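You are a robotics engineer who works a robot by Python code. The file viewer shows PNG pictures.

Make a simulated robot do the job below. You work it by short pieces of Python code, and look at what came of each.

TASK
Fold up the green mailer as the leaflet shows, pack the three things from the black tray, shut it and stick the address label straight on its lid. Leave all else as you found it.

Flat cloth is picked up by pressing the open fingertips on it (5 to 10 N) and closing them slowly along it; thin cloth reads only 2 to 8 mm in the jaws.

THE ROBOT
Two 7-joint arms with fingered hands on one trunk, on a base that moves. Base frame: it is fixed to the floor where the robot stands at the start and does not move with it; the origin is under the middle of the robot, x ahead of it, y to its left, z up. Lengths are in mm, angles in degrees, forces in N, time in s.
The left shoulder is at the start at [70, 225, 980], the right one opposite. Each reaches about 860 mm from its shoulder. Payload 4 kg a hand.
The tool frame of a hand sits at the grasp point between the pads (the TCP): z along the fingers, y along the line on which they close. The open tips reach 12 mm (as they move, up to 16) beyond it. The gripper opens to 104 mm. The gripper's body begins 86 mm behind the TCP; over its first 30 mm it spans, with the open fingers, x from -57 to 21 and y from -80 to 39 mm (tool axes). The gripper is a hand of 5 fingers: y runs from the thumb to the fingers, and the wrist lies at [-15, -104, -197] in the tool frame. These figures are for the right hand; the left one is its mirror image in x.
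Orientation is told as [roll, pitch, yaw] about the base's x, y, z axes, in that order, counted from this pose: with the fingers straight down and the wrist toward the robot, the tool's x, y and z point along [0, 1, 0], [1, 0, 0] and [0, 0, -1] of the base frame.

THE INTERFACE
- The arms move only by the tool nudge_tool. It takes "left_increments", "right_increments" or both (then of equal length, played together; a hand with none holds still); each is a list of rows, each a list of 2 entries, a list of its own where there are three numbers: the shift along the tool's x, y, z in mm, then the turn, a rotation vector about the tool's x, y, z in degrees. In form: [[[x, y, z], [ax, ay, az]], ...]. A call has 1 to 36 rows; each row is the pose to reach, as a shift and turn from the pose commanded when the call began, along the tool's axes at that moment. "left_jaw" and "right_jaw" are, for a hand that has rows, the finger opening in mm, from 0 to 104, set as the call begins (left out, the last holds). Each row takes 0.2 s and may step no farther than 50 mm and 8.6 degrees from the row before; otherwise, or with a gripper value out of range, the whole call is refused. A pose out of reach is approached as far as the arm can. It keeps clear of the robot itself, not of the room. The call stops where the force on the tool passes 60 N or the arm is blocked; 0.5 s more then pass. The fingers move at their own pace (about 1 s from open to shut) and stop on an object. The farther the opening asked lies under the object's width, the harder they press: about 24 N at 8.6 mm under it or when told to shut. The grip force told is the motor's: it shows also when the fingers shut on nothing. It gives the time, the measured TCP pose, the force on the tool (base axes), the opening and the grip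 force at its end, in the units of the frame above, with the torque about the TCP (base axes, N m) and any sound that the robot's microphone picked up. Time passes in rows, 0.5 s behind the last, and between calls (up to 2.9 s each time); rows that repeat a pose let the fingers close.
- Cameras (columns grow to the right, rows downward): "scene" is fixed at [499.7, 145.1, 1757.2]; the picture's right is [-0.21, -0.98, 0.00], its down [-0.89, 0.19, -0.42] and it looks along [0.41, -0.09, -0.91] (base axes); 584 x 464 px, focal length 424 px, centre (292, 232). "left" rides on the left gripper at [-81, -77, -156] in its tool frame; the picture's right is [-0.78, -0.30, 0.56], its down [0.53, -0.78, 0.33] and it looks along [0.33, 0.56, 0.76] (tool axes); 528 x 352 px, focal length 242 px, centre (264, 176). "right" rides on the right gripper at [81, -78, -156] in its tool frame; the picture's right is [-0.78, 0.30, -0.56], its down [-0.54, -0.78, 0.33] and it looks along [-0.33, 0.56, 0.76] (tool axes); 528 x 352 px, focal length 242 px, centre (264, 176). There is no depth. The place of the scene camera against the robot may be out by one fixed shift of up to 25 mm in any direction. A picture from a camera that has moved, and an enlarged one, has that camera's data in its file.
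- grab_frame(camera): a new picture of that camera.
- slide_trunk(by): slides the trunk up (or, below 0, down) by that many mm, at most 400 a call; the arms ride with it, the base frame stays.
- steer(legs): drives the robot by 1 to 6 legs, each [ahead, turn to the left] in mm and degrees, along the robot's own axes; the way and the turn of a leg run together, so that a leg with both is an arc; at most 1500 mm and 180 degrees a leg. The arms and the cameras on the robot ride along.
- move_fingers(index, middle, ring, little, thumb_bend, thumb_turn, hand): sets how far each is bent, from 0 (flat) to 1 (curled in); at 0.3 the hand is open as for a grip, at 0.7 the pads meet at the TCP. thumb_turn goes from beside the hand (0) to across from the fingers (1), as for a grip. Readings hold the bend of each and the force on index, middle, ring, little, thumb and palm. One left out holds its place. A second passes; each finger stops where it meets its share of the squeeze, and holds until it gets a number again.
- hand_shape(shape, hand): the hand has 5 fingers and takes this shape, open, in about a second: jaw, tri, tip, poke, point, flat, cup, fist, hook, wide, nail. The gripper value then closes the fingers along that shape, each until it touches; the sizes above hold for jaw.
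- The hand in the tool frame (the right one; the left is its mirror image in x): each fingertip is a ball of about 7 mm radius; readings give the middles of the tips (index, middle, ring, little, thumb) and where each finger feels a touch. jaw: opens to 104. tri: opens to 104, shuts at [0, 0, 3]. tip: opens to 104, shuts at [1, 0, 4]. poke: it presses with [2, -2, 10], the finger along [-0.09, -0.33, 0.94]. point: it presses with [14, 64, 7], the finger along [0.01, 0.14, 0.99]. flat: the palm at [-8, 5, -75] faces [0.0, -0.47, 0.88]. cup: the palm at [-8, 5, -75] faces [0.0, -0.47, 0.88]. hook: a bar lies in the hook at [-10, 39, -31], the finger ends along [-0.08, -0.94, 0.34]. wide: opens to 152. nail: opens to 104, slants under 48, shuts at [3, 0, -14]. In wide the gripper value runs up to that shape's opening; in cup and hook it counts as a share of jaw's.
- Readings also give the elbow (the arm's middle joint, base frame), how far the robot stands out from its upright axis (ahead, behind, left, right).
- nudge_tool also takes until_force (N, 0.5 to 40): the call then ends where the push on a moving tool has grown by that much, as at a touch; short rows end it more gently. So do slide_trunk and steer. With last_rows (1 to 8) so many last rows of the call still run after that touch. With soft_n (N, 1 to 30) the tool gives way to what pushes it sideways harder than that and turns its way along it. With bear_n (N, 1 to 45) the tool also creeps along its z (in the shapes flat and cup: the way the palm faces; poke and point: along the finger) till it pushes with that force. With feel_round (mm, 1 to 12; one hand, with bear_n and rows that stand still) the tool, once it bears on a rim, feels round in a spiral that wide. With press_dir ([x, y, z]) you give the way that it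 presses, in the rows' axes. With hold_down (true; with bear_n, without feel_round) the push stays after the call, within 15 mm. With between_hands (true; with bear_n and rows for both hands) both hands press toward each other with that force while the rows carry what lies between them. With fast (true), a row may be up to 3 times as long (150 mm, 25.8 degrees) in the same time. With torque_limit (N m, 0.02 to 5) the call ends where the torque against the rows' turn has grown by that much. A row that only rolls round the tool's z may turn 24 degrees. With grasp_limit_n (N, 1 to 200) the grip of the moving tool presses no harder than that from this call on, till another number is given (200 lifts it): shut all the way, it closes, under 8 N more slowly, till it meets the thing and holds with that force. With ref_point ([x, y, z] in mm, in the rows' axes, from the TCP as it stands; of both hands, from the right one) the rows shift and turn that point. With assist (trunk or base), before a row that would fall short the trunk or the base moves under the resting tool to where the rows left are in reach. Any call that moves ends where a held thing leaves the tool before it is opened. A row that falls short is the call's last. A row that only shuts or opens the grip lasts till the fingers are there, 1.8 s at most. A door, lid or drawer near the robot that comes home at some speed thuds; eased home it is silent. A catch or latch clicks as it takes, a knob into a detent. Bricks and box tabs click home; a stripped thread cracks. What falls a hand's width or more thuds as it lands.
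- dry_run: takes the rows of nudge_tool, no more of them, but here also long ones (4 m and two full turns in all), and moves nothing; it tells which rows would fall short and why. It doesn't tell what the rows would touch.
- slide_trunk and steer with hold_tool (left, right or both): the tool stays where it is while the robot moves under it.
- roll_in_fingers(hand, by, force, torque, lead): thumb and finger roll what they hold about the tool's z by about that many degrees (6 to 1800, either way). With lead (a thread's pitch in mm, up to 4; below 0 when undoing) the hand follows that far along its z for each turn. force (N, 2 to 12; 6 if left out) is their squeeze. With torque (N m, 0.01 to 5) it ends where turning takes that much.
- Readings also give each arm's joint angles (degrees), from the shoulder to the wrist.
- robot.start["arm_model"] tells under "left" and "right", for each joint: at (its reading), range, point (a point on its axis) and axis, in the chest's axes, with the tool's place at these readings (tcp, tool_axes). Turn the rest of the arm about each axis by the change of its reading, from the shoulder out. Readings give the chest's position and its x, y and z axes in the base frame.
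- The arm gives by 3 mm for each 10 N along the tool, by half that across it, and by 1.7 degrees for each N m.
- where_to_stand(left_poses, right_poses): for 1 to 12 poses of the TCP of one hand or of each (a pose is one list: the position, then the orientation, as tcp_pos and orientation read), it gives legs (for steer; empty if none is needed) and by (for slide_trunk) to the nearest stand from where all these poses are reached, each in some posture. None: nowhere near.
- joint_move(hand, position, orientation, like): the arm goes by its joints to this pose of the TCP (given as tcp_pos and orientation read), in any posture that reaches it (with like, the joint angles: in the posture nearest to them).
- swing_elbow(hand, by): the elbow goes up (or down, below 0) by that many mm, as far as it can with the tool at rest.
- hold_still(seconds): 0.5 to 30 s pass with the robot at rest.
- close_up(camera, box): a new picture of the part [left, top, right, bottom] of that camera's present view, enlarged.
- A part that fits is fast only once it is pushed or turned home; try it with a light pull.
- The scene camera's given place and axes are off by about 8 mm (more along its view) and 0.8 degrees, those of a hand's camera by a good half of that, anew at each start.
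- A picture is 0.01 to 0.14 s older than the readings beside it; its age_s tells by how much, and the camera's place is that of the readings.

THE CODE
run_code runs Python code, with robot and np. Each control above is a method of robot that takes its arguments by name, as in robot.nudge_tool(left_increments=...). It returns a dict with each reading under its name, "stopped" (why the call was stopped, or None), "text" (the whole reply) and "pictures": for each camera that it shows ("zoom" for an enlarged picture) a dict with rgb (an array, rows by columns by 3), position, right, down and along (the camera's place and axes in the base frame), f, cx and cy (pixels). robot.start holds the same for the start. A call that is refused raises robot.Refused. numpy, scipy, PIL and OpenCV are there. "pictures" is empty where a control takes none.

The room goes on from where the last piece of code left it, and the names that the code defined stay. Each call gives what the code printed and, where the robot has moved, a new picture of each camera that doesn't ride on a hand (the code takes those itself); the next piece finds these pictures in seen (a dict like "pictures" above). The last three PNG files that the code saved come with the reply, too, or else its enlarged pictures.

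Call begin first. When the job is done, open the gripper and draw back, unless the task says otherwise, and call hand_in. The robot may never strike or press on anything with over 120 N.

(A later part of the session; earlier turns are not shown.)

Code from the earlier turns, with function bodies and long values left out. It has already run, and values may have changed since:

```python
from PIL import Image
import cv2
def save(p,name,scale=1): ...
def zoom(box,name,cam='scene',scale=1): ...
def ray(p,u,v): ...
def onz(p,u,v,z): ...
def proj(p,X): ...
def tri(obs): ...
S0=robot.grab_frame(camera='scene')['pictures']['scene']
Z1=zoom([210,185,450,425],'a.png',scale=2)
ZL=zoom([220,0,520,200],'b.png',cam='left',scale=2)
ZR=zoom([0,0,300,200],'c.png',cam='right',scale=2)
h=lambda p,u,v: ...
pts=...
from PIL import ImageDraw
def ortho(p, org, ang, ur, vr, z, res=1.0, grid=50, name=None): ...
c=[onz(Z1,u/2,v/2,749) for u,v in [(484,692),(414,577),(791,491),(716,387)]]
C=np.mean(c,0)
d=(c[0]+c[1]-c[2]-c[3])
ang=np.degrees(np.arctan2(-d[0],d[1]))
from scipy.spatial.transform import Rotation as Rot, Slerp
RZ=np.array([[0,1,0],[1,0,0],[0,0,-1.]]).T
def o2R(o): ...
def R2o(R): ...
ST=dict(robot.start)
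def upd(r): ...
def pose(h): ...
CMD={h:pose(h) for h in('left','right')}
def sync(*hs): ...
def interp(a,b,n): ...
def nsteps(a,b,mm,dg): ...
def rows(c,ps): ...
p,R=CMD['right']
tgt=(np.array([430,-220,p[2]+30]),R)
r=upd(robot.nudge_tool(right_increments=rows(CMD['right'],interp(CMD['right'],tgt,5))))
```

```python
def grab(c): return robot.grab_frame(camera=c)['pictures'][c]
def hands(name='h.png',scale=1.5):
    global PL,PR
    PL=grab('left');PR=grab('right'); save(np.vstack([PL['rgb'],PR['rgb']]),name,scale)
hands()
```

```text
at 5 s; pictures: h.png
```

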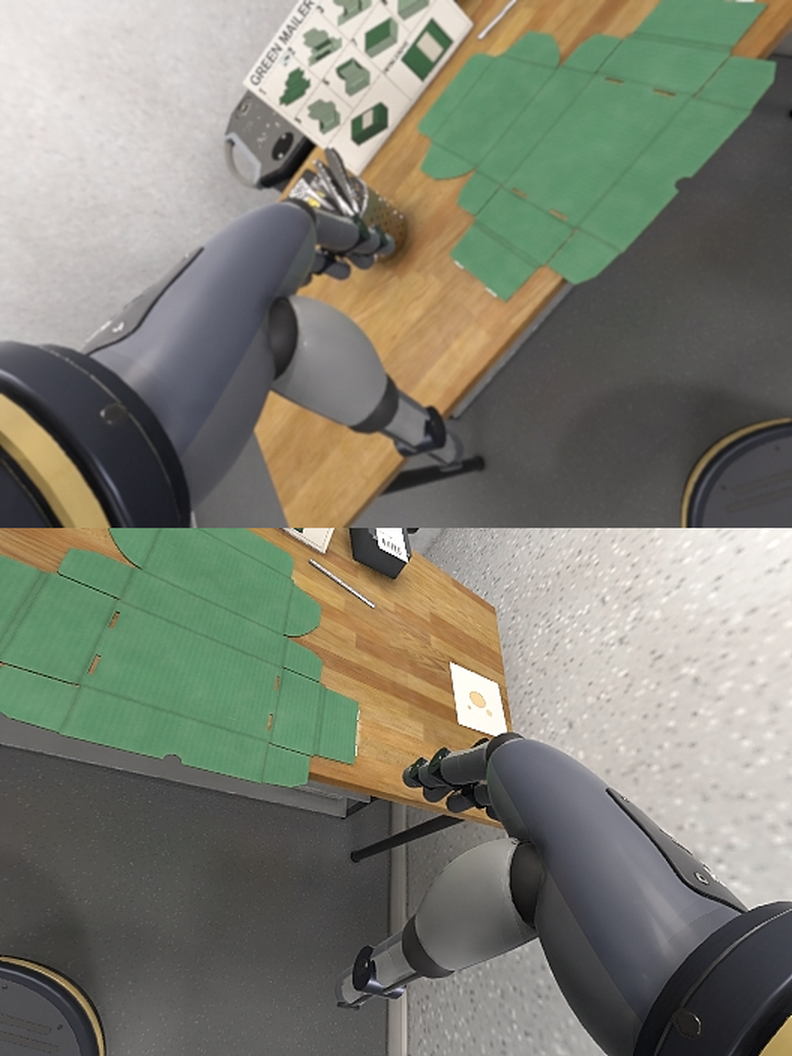

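```python
PL1,PR1=PL,PR
r=upd(robot.steer(legs=[[0,-48.2],[260,0],[0,68]])); sync(); print(r['text'])
hands()
```

```text
time_s: 11.7
left_tcp_pos: [494.3, 150.5, 1124.4]
left_orientation: [-0.1, 0.0, 19.3]
left_force: [0.0, 0.1, 0.9]
left_ft_torque: [-0.01, 0.02, 0.0]
left_gripper_width: 103.6
left_grasp_force: 0.0
left_shape: jaw
left_bend: [0.3, 0.3, 0.3, 0.3, 0.3, 0.97]
left_finger forces: [0.0, 0.1, 0.0, 0.0, 0.0, 0.1]
left_fingertips: [[-6.1, 58.1, 3.8], [10.9, 58.9, 3.8], [27.8, 60.0, 0.3], [43.8, 56.4, -19.1], [-0.1, -59.2, 2.4]]
left_joint angles: [67.7, 52.6, -32.9, 137.8, 70.1, -115.3, 63.5]
left_elbow: [273.7, 347.8, 1135.6]
right_tcp_pos: [657.2, -262.3, 1112.4]
right_orientation: [0.0, 0.0, 19.1]
right_force: [-0.4, 0.7, 0.2]
right_ft_torque: [-0.05, 0.03, -0.02]
right_gripper_width: 103.5
right_grasp_force: 0.0
right_shape: jaw
right_bend: [0.3, 0.3, 0.3, 0.3, 0.3, 0.97]
right_finger forces: [0.0, 0.0, 0.0, 0.0, 0.0, 0.0]
right_fingertips: [[5.6, 58.3, 2.4], [-11.1, 58.8, 4.1], [-28.3, 58.9, 0.3], [-42.9, 56.3, -19.3], [-0.4, -59.4, 1.7]]
right_joint angles: [69.2, 55.7, -39.2, 135.7, 68.1, -108.7, 62.4]
right_elbow: [584.0, -571.2, 1144.9]
trunk travel left (down, up): [-694.0, 246.0]
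robot x, y, heading: [173.6, -195.2, 19.4]
stands out: [506.0, 270.0, 556.0, 566.0]
chest position: [176.0, -195.0, 1197.8]
chest axes: [[0.9445, 0.3285, -0.0001], [-0.3285, 0.9445, 0.0003], [0.0002, -0.0003, 1.0]]
at 12 s; pictures: scene, h.png
```

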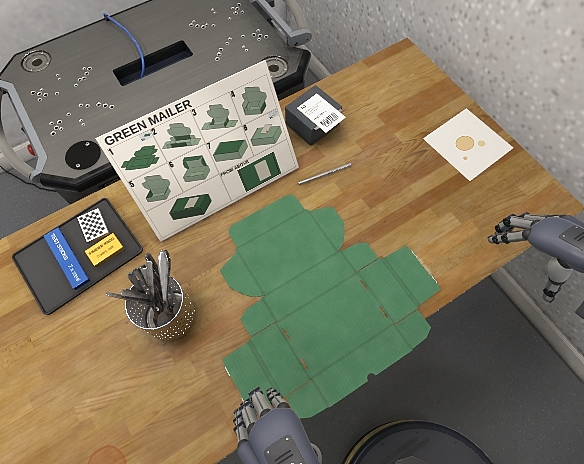

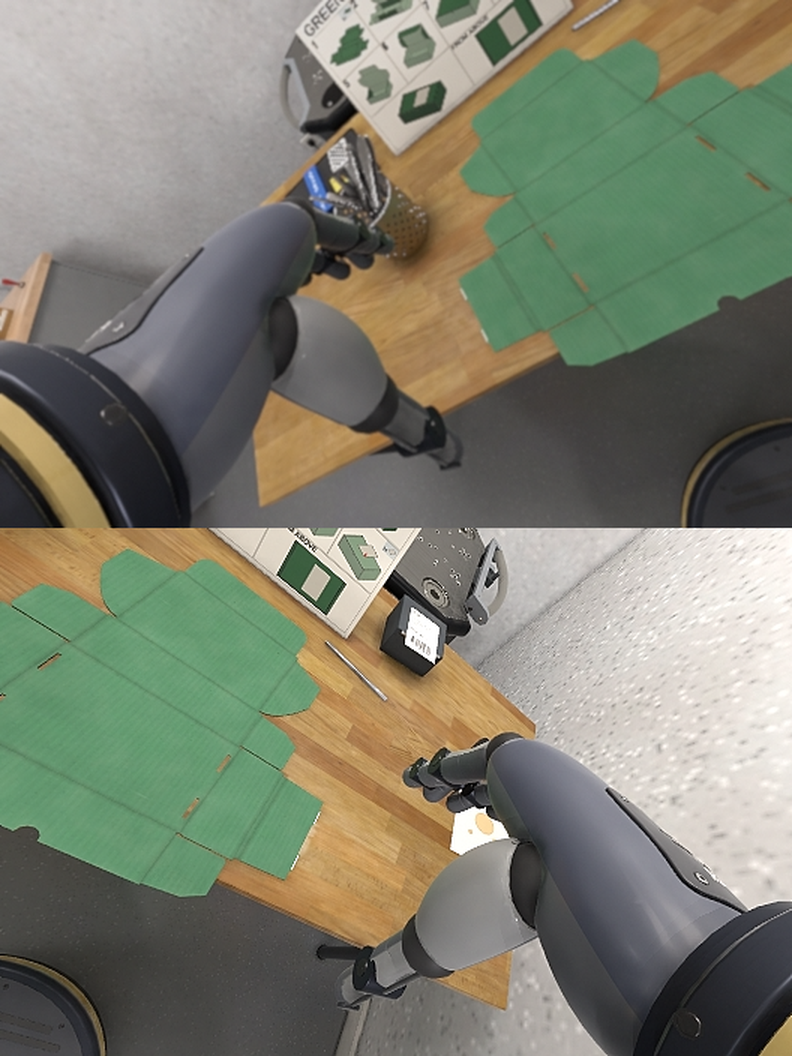

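```python
ims=[];sc=[]
for s in ['poke','point','flat','nail','tip','fist','hook','cup']:
    r=upd(robot.hand_shape(shape=s,hand='right')); print(s,r['right_bend'],r['right_fingertips'],r['right_gripper_width'])
    ims.append(grab('right')['rgb']); sc.append(robot.close_up(camera='scene',box=[464,200,584,310])['pictures']['zoom']['rgb'])
def tile(ims,n):
    ims=list(ims)
    while len(ims)%n: ims.append(np.zeros_like(ims[0]))
    return np.vstack([np.hstack(ims[i:i+n]) for i in range(0,len(ims),n)])
save(tile(ims,3),'a.png'); save(tile(sc,3),'b.png',0.8)
```

```text
poke [0.65, 0.92, 0.93, 0.92, 1.0, 0.92] [[1.8, 6.6, 4.8], [-8.9, -3.2, -45.6], [-25.5, -7.4, -51.9], [-38.3, -8.0, -56.2], [11.9, 1.3, -37.8]] 0.0
point [0.27, 0.97, 0.98, 0.97, 1.0, 0.55] [[13.6, 60.8, 2.4], [-9.5, -7.7, -51.7], [-25.3, -9.9, -60.2], [-38.1, -10.4, -61.2], [19.7, 33.2, -27.2]] 0.0
flat [0.02, 0.04, 0.04, 0.16, 0.33, 0.11] [[12.1, 93.6, -20.9], [-10.7, 101.5, -14.8], [-32.8, 92.8, -20.0], [-56.0, 65.5, -28.1], [41.8, 56.6, -46.6]] 0.0
nail [0.3, 0.91, 0.91, 0.92, 0.32, 0.93] [[0.5, 60.0, 1.7], [-10.4, -3.5, -43.3], [-24.9, -6.4, -49.4], [-38.1, -7.8, -55.2], [6.4, -54.0, 3.0]] 94.4
tip [0.31, 0.93, 0.95, 0.96, 0.3, 0.97] [[-0.2, 58.3, 2.2], [-8.7, -2.7, -46.7], [-24.6, -7.7, -55.1], [-35.7, -8.2, -61.0], [0.8, -58.6, 2.1]] 98.9
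fist [0.97, 0.97, 0.97, 0.96, 0.89, 0.63] [[5.8, -5.9, -54.0], [-10.4, -7.9, -51.6], [-25.5, -9.7, -57.9], [-37.4, -10.6, -61.2], [21.9, 22.2, -20.7]] 0.0
hook [0.59, 0.51, 0.53, 0.61, 0.74, 0.12] [[8.5, 33.0, -16.1], [-11.4, 38.5, -9.9], [-28.5, 34.9, -13.1], [-48.5, 26.7, -28.4], [52.1, 46.8, -41.9]] 40.1
cup [0.0, 0.0, 0.01, 0.0, 0.78, 0.22] [[18.5, 98.1, -26.4], [-9.5, 107.6, -21.6], [-35.8, 96.5, -23.4], [-62.8, 73.6, -35.4], [54.0, 41.4, -36.0]] 52.0
at 22 s; pictures: scene, a.png, b.png
```

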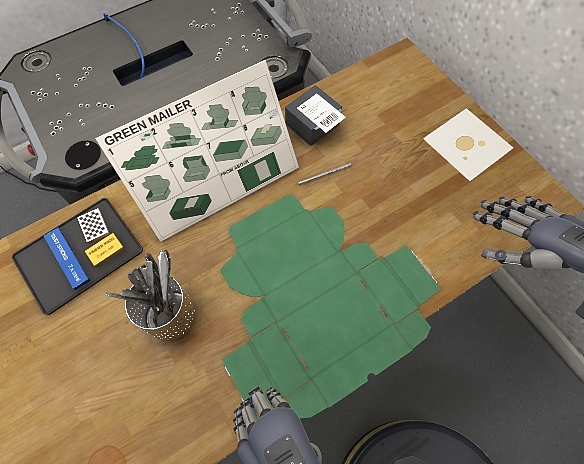

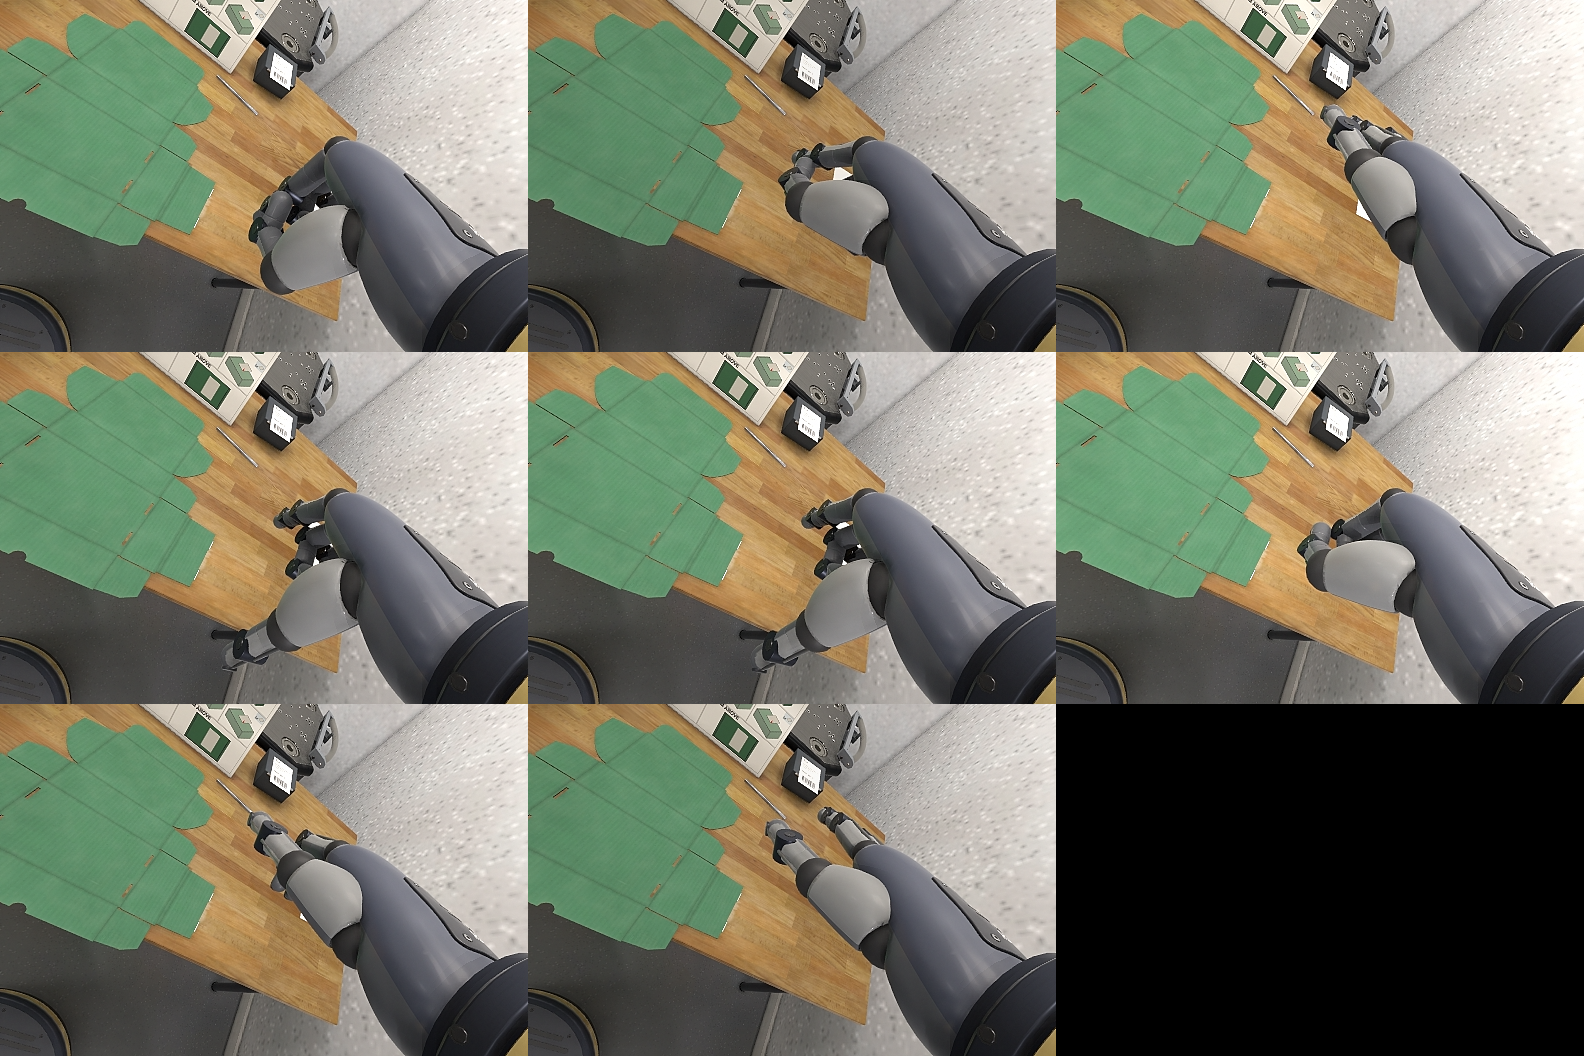

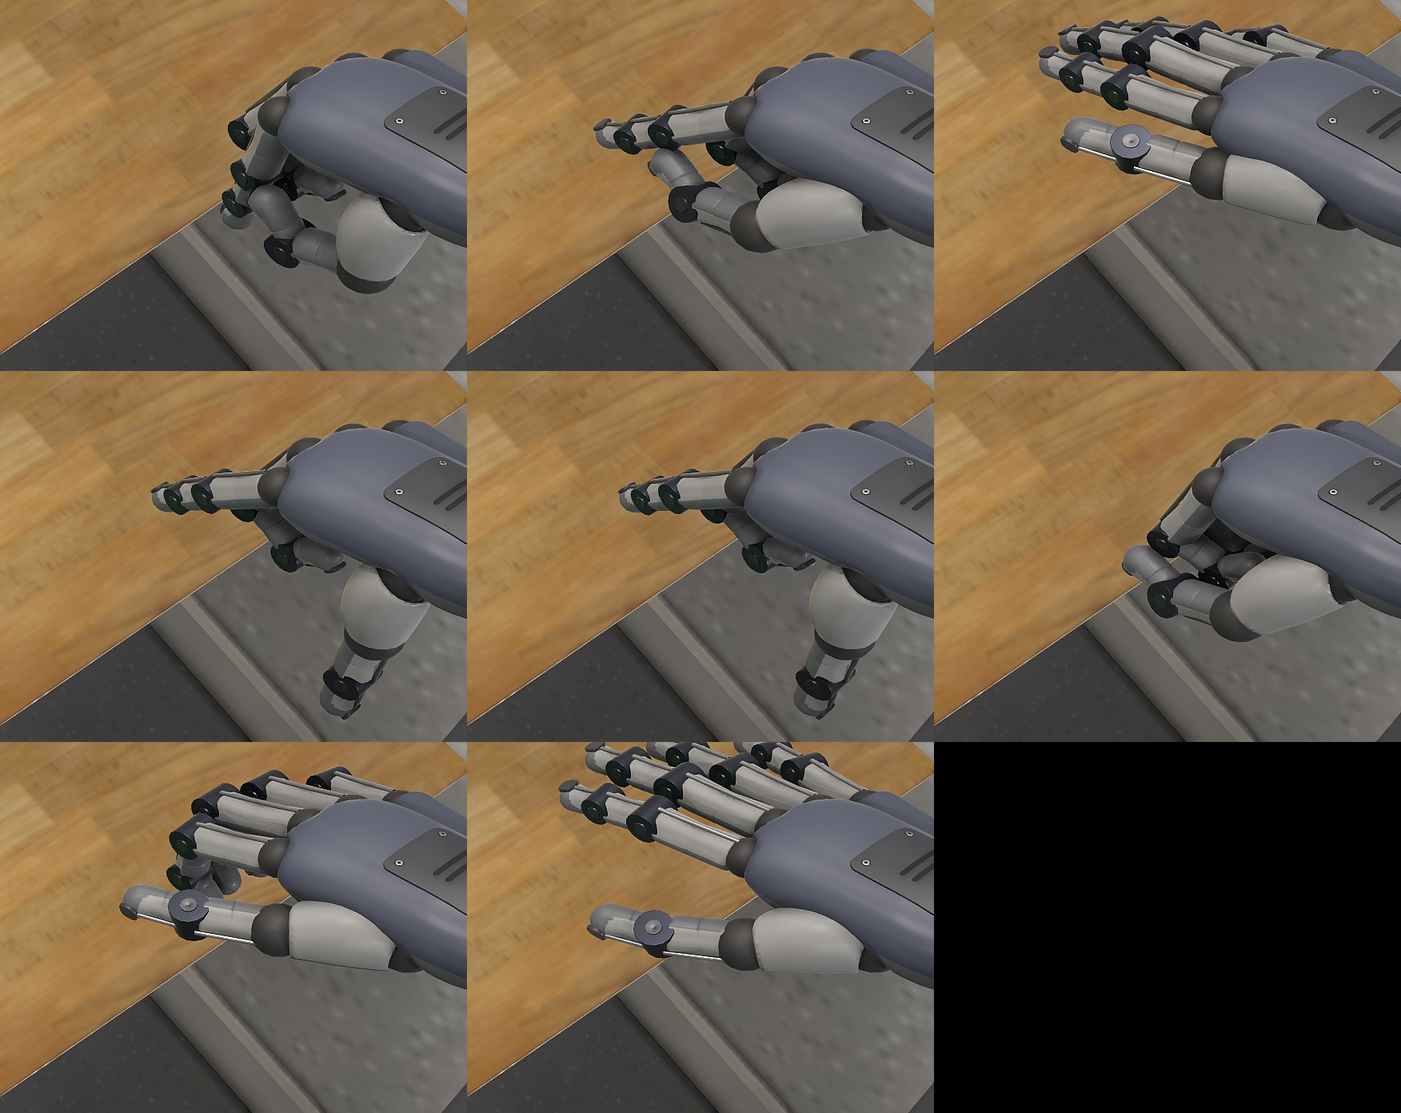

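```python
WA=19.74; WR=Rot.from_euler('z',WA,degrees=True).as_matrix(); WO=np.array([700.24,-4.32,747.0])
def w2b(p): return WO+np.asarray(p,float)@WR.T
def b2w(p): return (np.asarray(p,float)-WO)@WR
def wpose(h): p,R=pose(h); return b2w(p),WR.T@R
def wcmd(h): p,R=CMD[h]; return b2w(p),WR.T@R
def unit(v): v=np.asarray(v,float); return v/np.linalg.norm(v)
def brief(r=None):
    if r is not None and r.get('stopped'): print('STOPPED:',r['stopped'])
    if r is not None:
        for k in r:
            if any(s in k for s in('sound','heard','short','note')): print('  ',k,r[k])
    for h in('left','right'):
        p,R=wpose(h); print(f"{h[0].upper()} p={np.round(p,1)} o={np.round(R2o(R),1)} F={np.round(np.array(ST[h+'_force'])@WR,1)} ff={ST[h+'_finger forces']} w={ST[h+'_gripper_width']} q={np.round(ST[h+'_joint angles']).astype(int)}")
KNOWN=set(ST.keys())
def extra(r):
    for l in r['text'].split('\n'):
        k=l.split(':')[0]
        if k not in KNOWN or k=='stopped': print('   >',l)
def play(L=None,R=None,quiet=False,**kw):
    """L,R: lists of W-frame TCP poses (one per row)"""
    n=max(len(L or []),len(R or []))
    seq={}
    for h,s in(('left',L),('right',R)):
        if s: s=list(s)+[s[-1]]*(n-len(s)); seq[h]=[(w2b(p),WR@Rm) for p,Rm in s]
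    for i in range(0,n,36):
        a={h+'_increments':rows(CMD[h],s[i:i+36]) for h,s in seq.items()}
        r=upd(robot.nudge_tool(**a,**kw)); extra(r)
        if r['stopped']:
            for h in seq: sync(h)
            break
        for h,s in seq.items(): CMD[h]=s[i:i+36][-1]
    if not quiet: brief(r)
    return r
def path(h,wps,mm=30,dg=7,start=None):
    cur=start or wcmd(h); out=[]
    for w in wps:
        w=(np.asarray(w[0],float),w[1]); out+=interp(cur,w,nsteps(cur,w,mm,dg)); cur=w
    return out
def dry(h,wps):
    r=robot.dry_run(**{h+'_increments':rows(CMD[h],[(w2b(p),WR@R) for p,R in wps])}); print(h,r['text']); return r
def go(h,*wps,mm=30,dg=7,**kw):
    return play(**{h[0].upper():path(h,wps,mm,dg)},**kw)
sync();brief()
# side view pose: tool x up (thumb side up), fingers pointing ahead-left
Rs=np.array([[0,0,1.],[0.5,-0.866,0],[0.866,0.5,0]]).T
Rs=np.column_stack([Rs[:,0],np.cross(Rs[:,2],Rs[:,0]),Rs[:,2]])
Rs=Rot.from_euler('z',45,degrees=True).as_matrix()@Rs
print(Rs,np.linalg.det(Rs))
dry('right',[(np.array([30,-50,420]),Rs)])
```

```text
L p=[-141.3  215.2  377.4] o=[-0.1  0.  -0.4] F=[ 1.1 -0.1 -0.1] ff=[0.1, 0.0, 0.0, 0.0, 0.1, 0.0] w=103.6 q=[  68   53  -33  138   70 -115   64]
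R p=[-127.7 -228.2  365.4] o=[ 0.   0.  -0.6] F=[-1.  -0.3 -0.1] ff=[0.0, 0.1, 0.0, 0.1, 0.1, 0.0] w=52.0 q=[  69   56  -39  136   68 -109   62]
[[ 0.    0.97  0.26]
 [ 0.   -0.26  0.97]
 [ 1.    0.    0.  ]] 0.9999559999999998
right every row is in reach
right fingertips at the last pose, as now bent (base frame): [[845.0, -60.0, 1186.0], [854.0, -54.0, 1158.0], [844.0, -57.0, 1129.0], [823.0, -73.0, 1103.0], [788.0, -73.0, 1221.0]]
at 22 s; pictures: scene
```

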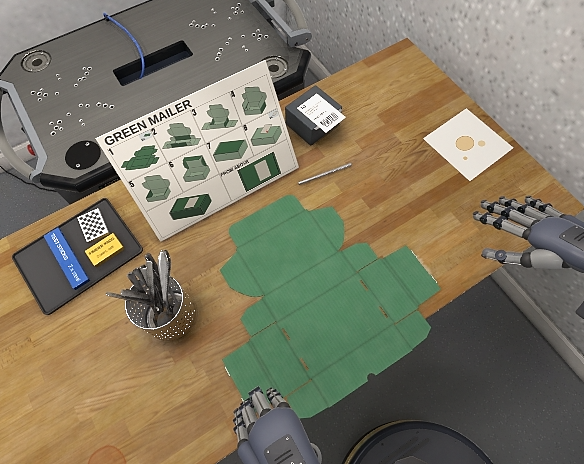

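```python
Rs=Rot.from_matrix(Rs).as_matrix()
# make tool x point at the scene camera
P=np.array([20,-30,430.]); xc=unit(b2w(S0['position'])-P); a=Rot.align_vectors([xc],[Rs[:,0]])[0].as_matrix(); Rs2=a@Rs
go('right',(P,Rs2))
def toolview(h,name=None,res=0.4):
    p,R=pose(h); c=proj(S0,p+R@np.array([0,10,-50])); 
    z=robot.close_up(camera='scene',box=[int(c[0]-100),int(c[1]-80),int(c[0]+100),int(c[1]+80)])['pictures']['zoom']
    ys=np.arange(-110,120,res);zs=np.arange(-150,30,res)
    X=p+ys[None,:,None]*R[:,1]+zs[:,None,None]*R[:,2]+5*R[:,0]
    uv=proj(z,X).astype(np.float32); im=cv2.remap(z['rgb'],uv[...,0]-.5,uv[...,1]-.5,cv2.INTER_CUBIC)
    I=Image.fromarray(im);d=ImageDraw.Draw(I,'RGBA')
    for y in range(-100,120,20): d.line([((y+110)/res,0),((y+110)/res,I.height)],fill=(255,255,0,60)); d.text(((y+110)/res,0),str(y))
    for zz in range(-140,30,20): d.line([(0,(zz+150)/res),(I.width,(zz+150)/res)],fill=(255,255,0,60)); d.text((0,(zz+150)/res),str(zz))
    for t in ST[h+'_fingertips']:
        x,y=(t[1]+110)/res,(t[2]+150)/res; d.ellipse([x-2,y-2,x+2,y+2],fill=(255,0,0,255))
    return np.array(I)
ims=[];FT={}
upd(robot.hand_shape(shape='jaw',hand='right'))
for b in [0,0.15,0.3,0.5,0.7,0.85]:
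    r=upd(robot.move_fingers(index=b,middle=b,ring=b,little=b,thumb_bend=min(b,0.5),thumb_turn=1,hand='right')); print(b,r['right_bend'],r['right_fingertips']); FT[b]=r['right_fingertips']
    ims.append(toolview('right'))
save(tile(ims,3),'a.png')
ims=[]
for s in ['point','poke','flat','nail']:
    r=upd(robot.hand_shape(shape=s,hand='right')); ims.append(toolview('right'))
for w in (30,0):
    play(R=[wcmd('right')]*3,right_jaw=w,quiet=True); print(ST['right_fingertips']); ims.append(toolview('right'))
save(tile(ims,3),'b.png')
```

```text
L p=[-141.1  215.6  377.3] o=[-0.1  0.  -0.5] F=[0.5 0.3 1. ] ff=[0.0, 0.1, 0.0, 0.0, 0.0, 0.1] w=103.6 q=[  68   53  -33  138   70 -115   64]
R p=[ 18.7 -31.6 427.1] o=[ 71.9 -19.2 -11.6] F=[ 0.4 -0.5 -0.3] ff=[0.0, 0.0, 0.1, 0.0, 0.0, 0.0] w=59.8 q=[ 42  30 -31 119  35 -45  83]
0 [0.0, 0.01, 0.0, 0.08, 0.03, 0.97] [[10.9, 96.8, -25.2], [-9.7, 104.5, -18.9], [-32.5, 98.0, -24.1], [-51.0, 70.4, -30.5], [1.8, -78.8, -7.8]]
0.15 [0.15, 0.15, 0.15, 0.15, 0.18, 1.0] [[7.7, 78.9, -9.4], [-10.4, 84.1, -2.9], [-30.1, 79.6, -8.6], [-48.3, 66.6, -26.2], [0.8, -71.0, -3.9]]
0.3 [0.31, 0.3, 0.3, 0.33, 0.34, 0.97] [[6.0, 59.2, 2.2], [-10.6, 58.8, 3.9], [-26.8, 58.7, 0.0], [-41.4, 54.2, -17.7], [-0.3, -58.8, 1.0]]
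0.5 [0.48, 0.5, 0.5, 0.49, 0.47, 1.0] [[6.4, 35.2, 3.6], [-11.9, 33.3, 4.0], [-28.7, 34.1, 0.5], [-43.4, 36.4, -11.8], [-0.1, -34.7, 3.3]]
0.7 [0.69, 0.7, 0.7, 0.7, 0.54, 1.0] [[5.8, 8.2, 4.4], [-11.2, 7.1, 4.1], [-28.2, 8.2, 0.2], [-43.6, 9.8, -12.4], [-0.1, -34.7, 3.3]]
0.85 [0.76, 0.8, 0.8, 0.79, 0.57, 1.0] [[4.8, -6.7, -4.9], [-10.0, -11.8, -14.6], [-25.1, -13.7, -18.0], [-35.1, -8.7, -23.9], [-0.1, -34.7, 3.3]]
   > left_mean force: [0.05, -0.1, 0.04]
   > right_mean force: [-0.13, -0.1, 0.1]
[[2.1, 22.1, -13.9], [-9.0, -3.8, -46.6], [-25.5, -7.0, -55.9], [-36.5, -7.9, -62.1], [2.6, -22.9, -15.3]]
   > left_mean force: [-0.04, 0.01, 0.11]
   > right_mean force: [-0.02, 0.22, 0.01]
[[3.7, 2.7, -13.9], [-8.8, -4.4, -50.3], [-24.5, -7.0, -57.8], [-35.4, -7.8, -63.6], [2.0, -6.6, -14.7]]
at 44 s; pictures: scene, a.png, b.png
```

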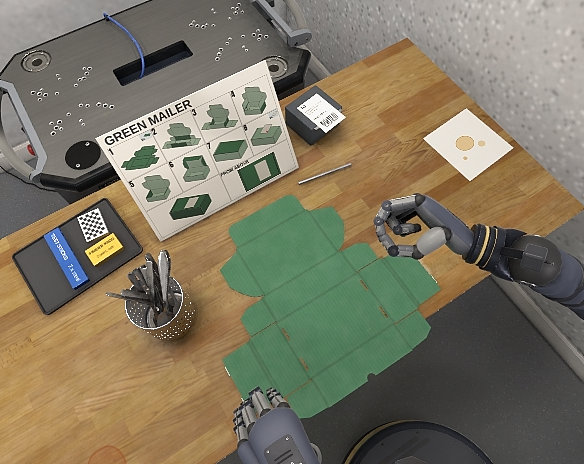

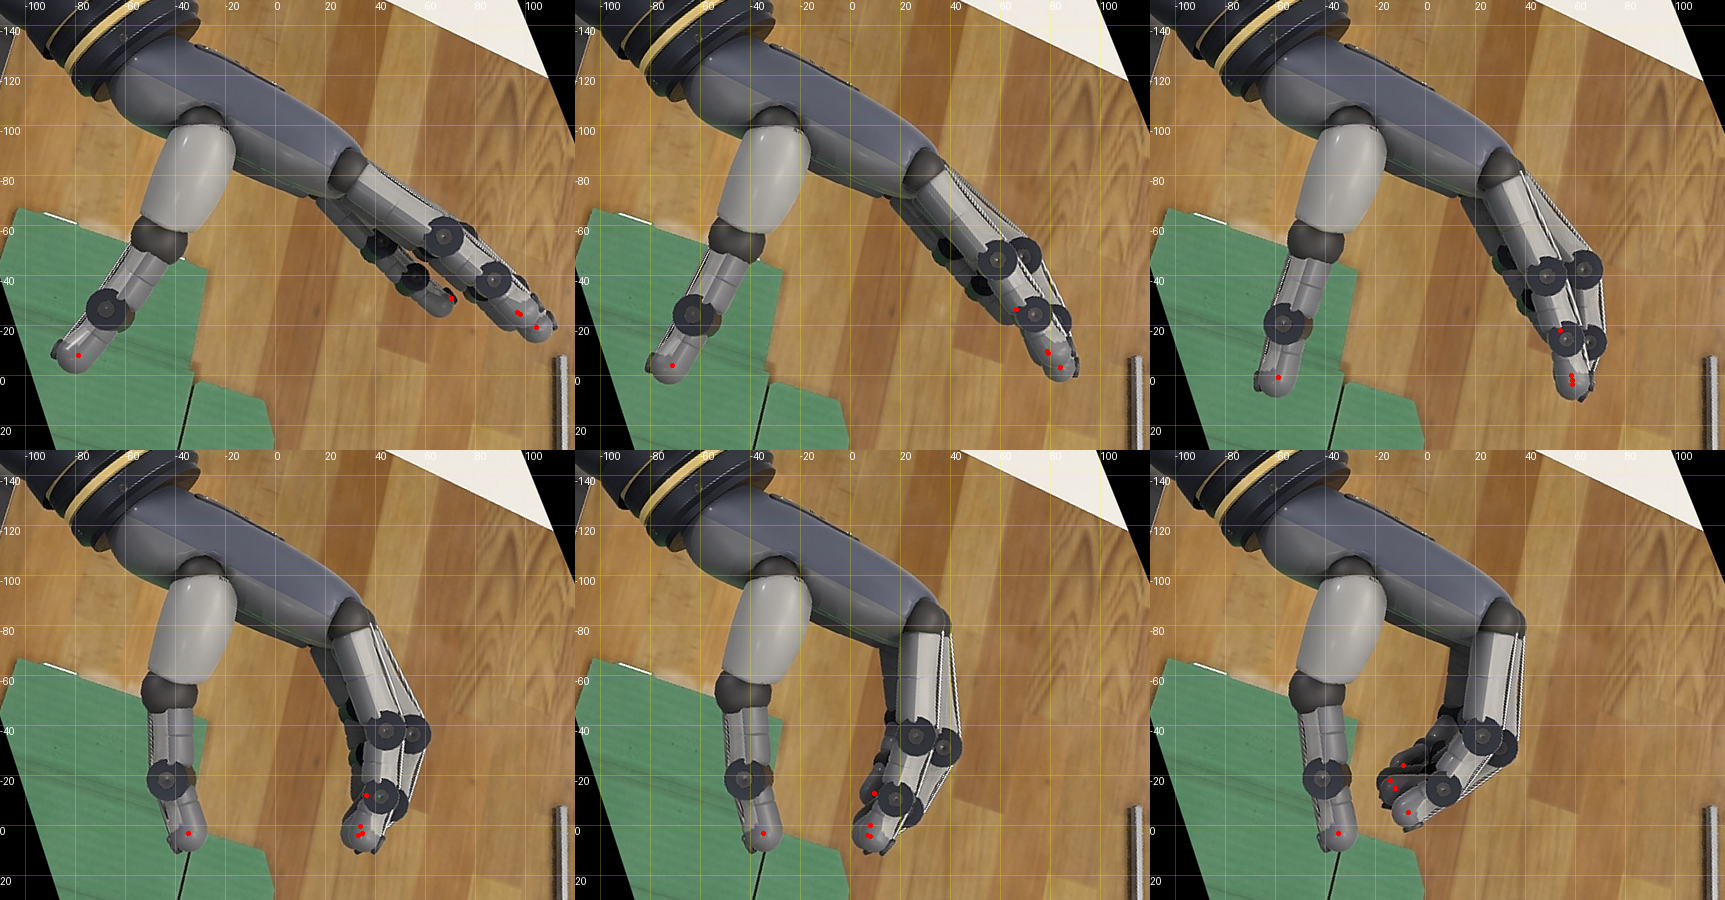

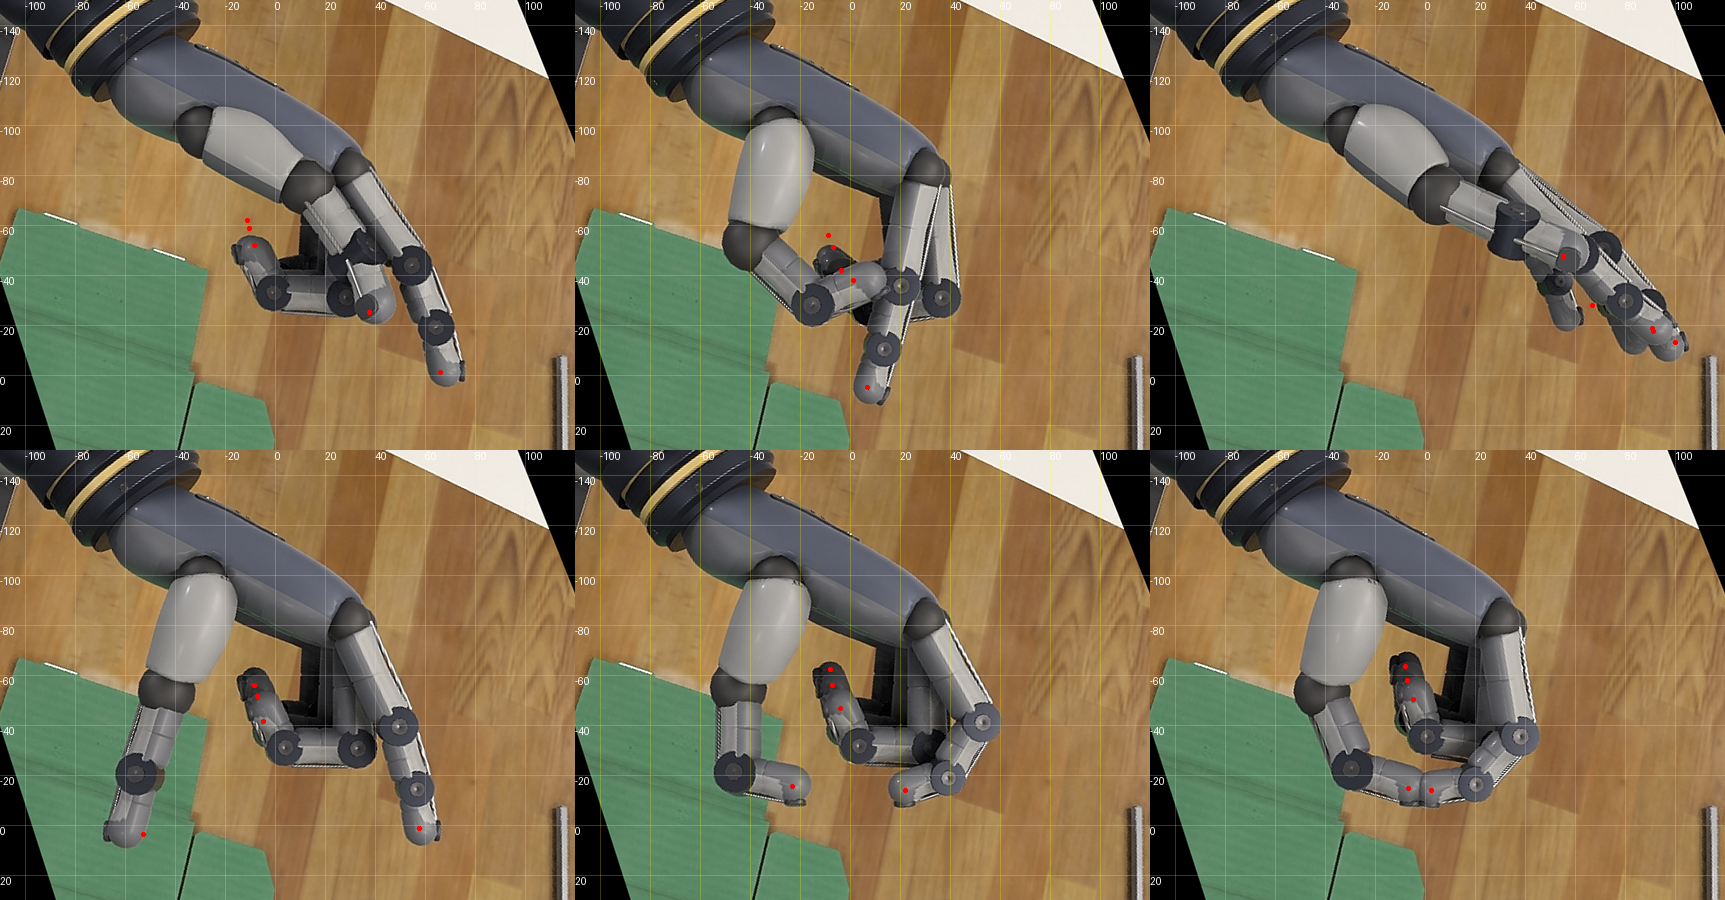

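```python
def tips(h): p,R=wpose(h); return p+np.array(ST[h+'_fingertips'])@R.T
def at(h,P,R,i=0,off=None):
    t=np.array(ST[h+'_fingertips'][i]) if off is None else np.asarray(off,float)
    return (np.asarray(P,float)-R@t,R)
def shape(h,s):
    r=upd(robot.hand_shape(shape=s,hand=h)); extra(r); return r
def fingers(h,i=None,m=None,r=None,l=None,tb=None,tt=None):
    kw={k:v for k,v in dict(index=i,middle=m,ring=r,little=l,thumb_bend=tb,thumb_turn=tt).items() if v is not None}
    res=upd(robot.move_fingers(hand=h,**kw)); extra(res); return res
def rel(h,d,R=None,**kw):
    p,R0_=wcmd(h); return go(h,(p+np.asarray(d,float),R0_ if R is None else R),**kw)
KNOWN|={'left_mean force','right_mean force',"left joints allow a turn about the tool's z of"}
shape('right','point'); upd(robot.hold_still(seconds=0.5))
Rr=o2R([0,0,0])
go('right',at('right',[60,-340,200],Rr),at('right',[60,-340,30],Rr))
r=rel('right',[0,0,-40],mm=2,until_force=2); print(tips('right')[0]); print(r['text'])
```

```text
L p=[-141.2  215.   377.5] o=[-0.1  0.  -0.4] F=[-0.9 -0.  -0.5] ff=[0.0, 0.1, 0.1, 0.0, 0.0, 0.0] w=103.6 q=[  68   52  -33  138   70 -115   64]
R p=[  -6.2 -353.6   32.1] o=[ 0.2 -0.1  0.2] F=[-0.7 -1.   0.7] ff=[0.0, 0.1, 0.1, 0.0, 0.0, 0.0] w=95.9 q=[ 32  58 -52  95  38 -48  40]
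   > right_touch: [[14.4, 61.7, 5.8], -, -, -, -]
   > stopped in row 14 (right hand): the force on the tool changed by as much as was asked; the commanded pose now lies on the row's line, as far along as the tool got
STOPPED: stopped in row 14 (right hand): the force on the tool changed by as much as was asked; the commanded pose now lies on the row's line, as far along as the tool got
L p=[-141.5  215.4  377.4] o=[-0.1  0.  -0.4] F=[-0.3  0.3 -0.2] ff=[0.1, 0.1, 0.0, 0.0, 0.0, 0.0] w=103.6 q=[  68   52  -33  138   70 -115   64]
R p=[  -3.8 -352.3    9.3] o=[ 0.2 -0.3  0.1] F=[-0.5  1.2  1.9] ff=[1.3, 0.1, 0.0, 0.1, 0.0, 0.0] w=95.9 q=[ 31  56 -52  92  36 -45  40]
[  59.13 -338.15   10.08]
time_s: 56.3
left_tcp_pos: [494.3, 150.6, 1124.4]
left_orientation: [-0.1, 0.0, 19.3]
left_force: [-0.4, 0.2, -0.2]
left_ft_torque: [-0.01, -0.01, -0.01]
left_gripper_width: 103.6
left_grasp_force: 0.1
left_shape: jaw
left_bend: [0.3, 0.3, 0.3, 0.3, 0.3, 0.97]
left_finger forces: [0.1, 0.1, 0.0, 0.0, 0.0, 0.0]
left_fingertips: [[-6.1, 58.1, 3.8], [10.9, 58.9, 3.8], [27.8, 60.0, 0.3], [43.8, 56.4, -19.1], [-0.1, -59.2, 2.4]]
left_joint angles: [67.8, 52.5, -32.8, 137.8, 70.2, -115.3, 63.5]
left_elbow: [275.0, 347.9, 1135.6]
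right_tcp_pos: [815.7, -337.2, 756.3]
right_orientation: [0.2, -0.3, 19.8]
right_force: [-0.9, 0.9, 1.9]
right_ft_torque: [0.03, -0.02, -0.01]
right_gripper_width: 95.9
right_grasp_force: 0.0
right_shape: point
right_bend: [0.29, 1.0, 1.0, 1.0, 0.99, 0.87]
right_finger forces: [1.3, 0.1, 0.0, 0.1, 0.0, 0.0]
right_fingertips: [[14.1, 62.9, -0.4], [-8.5, -7.0, -56.8], [-25.6, -10.4, -63.0], [-37.9, -9.7, -67.1], [17.5, 31.3, -27.1]]
right_touch: [[14.4, 61.7, 5.8], -, -, -, -]
right_joint angles: [30.6, 56.0, -52.0, 91.6, 36.4, -44.8, 40.0]
right_elbow: [508.5, -595.7, 1035.3]
right joints allow a turn about the tool's z of: [170.0, -120.0]
trunk travel left (down, up): [-694.0, 246.0]
robot x, y, heading: [173.6, -195.2, 19.3]
stands out: [628.0, 270.0, 556.0, 567.0]
chest position: [176.8, -195.0, 1198.6]
chest axes: [[0.9448, 0.3276, 0.0001], [-0.3276, 0.9448, -0.0001], [-0.0002, 0.0001, 1.0]]
stopped in row 14 (right hand): the force on the tool changed by as much as was asked; the commanded pose now lies on the row's line, as far along as the tool got
at 56 s; pictures: scene
```

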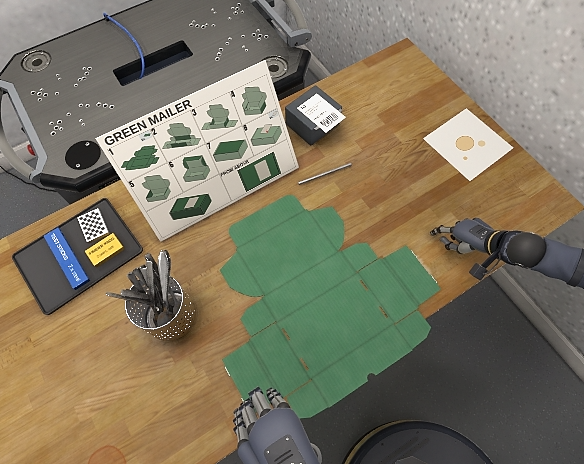

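```python
WO[2]=750.5
def touchpts(h):
    t=ST.get(h+'_touch'); return t
def upd(r):
    for k in list(ST):
        if k.endswith('_touch') or k.endswith('mean force'): del ST[k]
    for k,v in r.items():
        if k!='pictures': ST[k]=v
    return r
rel('right',[0,0,25],quiet=True)
go('right',at('right',[0,-160,18],Rr),quiet=True)
r=rel('right',[0,0,-16],mm=1,until_force=1.5); print(tips('right')[0], r.get('right_touch'))
rel('right',[0,0,25],quiet=True)
go('right',at('right',[0,-300,18],Rr),quiet=True)
r=rel('right',[0,0,-16],mm=1,until_force=1.5); print(tips('right')[0], r.get('right_touch'))
rel('right',[0,0,40],quiet=True)
PR=grab('right'); save(PR,'a.png',2)
```

```text
> right_touch: [[14.4, 62.7, 5.5], -, -, -, -]
   > stopped in row 8 (right hand): the force on the tool changed by as much as was asked; the commanded pose now lies on the row's line, as far along as the tool got
STOPPED: stopped in row 8 (right hand): the force on the tool changed by as much as was asked; the commanded pose now lies on the row's line, as far along as the tool got
L p=[-141.7  215.3  374. ] o=[-0.1  0.  -0.5] F=[0.8 0.  0.2] ff=[0.1, 0.1, 0.1, 0.0, 0.0, 0.0] w=103.6 q=[  68   52  -33  138   70 -115   64]
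R p=[ -61.2 -175.3    9.1] o=[-0.1 -0.1 -0. ] F=[-1.6 -1.2  2.4] ff=[2.1, 0.0, 0.0, 0.0, 0.0, 0.1] w=0.1 q=[ 27  40 -56 109  13 -69  59]
[   1.57 -160.84    8.38] [[14.4, 62.7, 5.5], None, None, None, None]
   > right_touch: [[14.1, 63.6, 6.6], -, -, -, -]
   > stopped in row 16 (right hand): the force on the tool changed by as much as was asked; the commanded pose now lies on the row's line, as far along as the tool got
STOPPED: stopped in row 16 (right hand): the force on the tool changed by as much as was asked; the commanded pose now lies on the row's line, as far along as the tool got
L p=[-141.5  215.2  374. ] o=[-0.1  0.  -0.4] F=[ 0.3 -1.4  0.8] ff=[0.0, 0.0, 0.1, 0.0, 0.0, 0.1] w=103.6 q=[  68   52  -33  138   70 -115   64]
R p=[ -62.8 -313.4    6.8] o=[-0.1 -0.1 -0.1] F=[-1.4 -1.5  1.7] ff=[1.5, 0.1, 0.0, 0.0, 0.0, 0.1] w=95.8 q=[ 22  59 -50 106  26 -51  52]
[   0.36 -299.25    6.69] [[14.1, 63.6, 6.6], None, None, None, None]
at 68 s; pictures: scene, a.png
```

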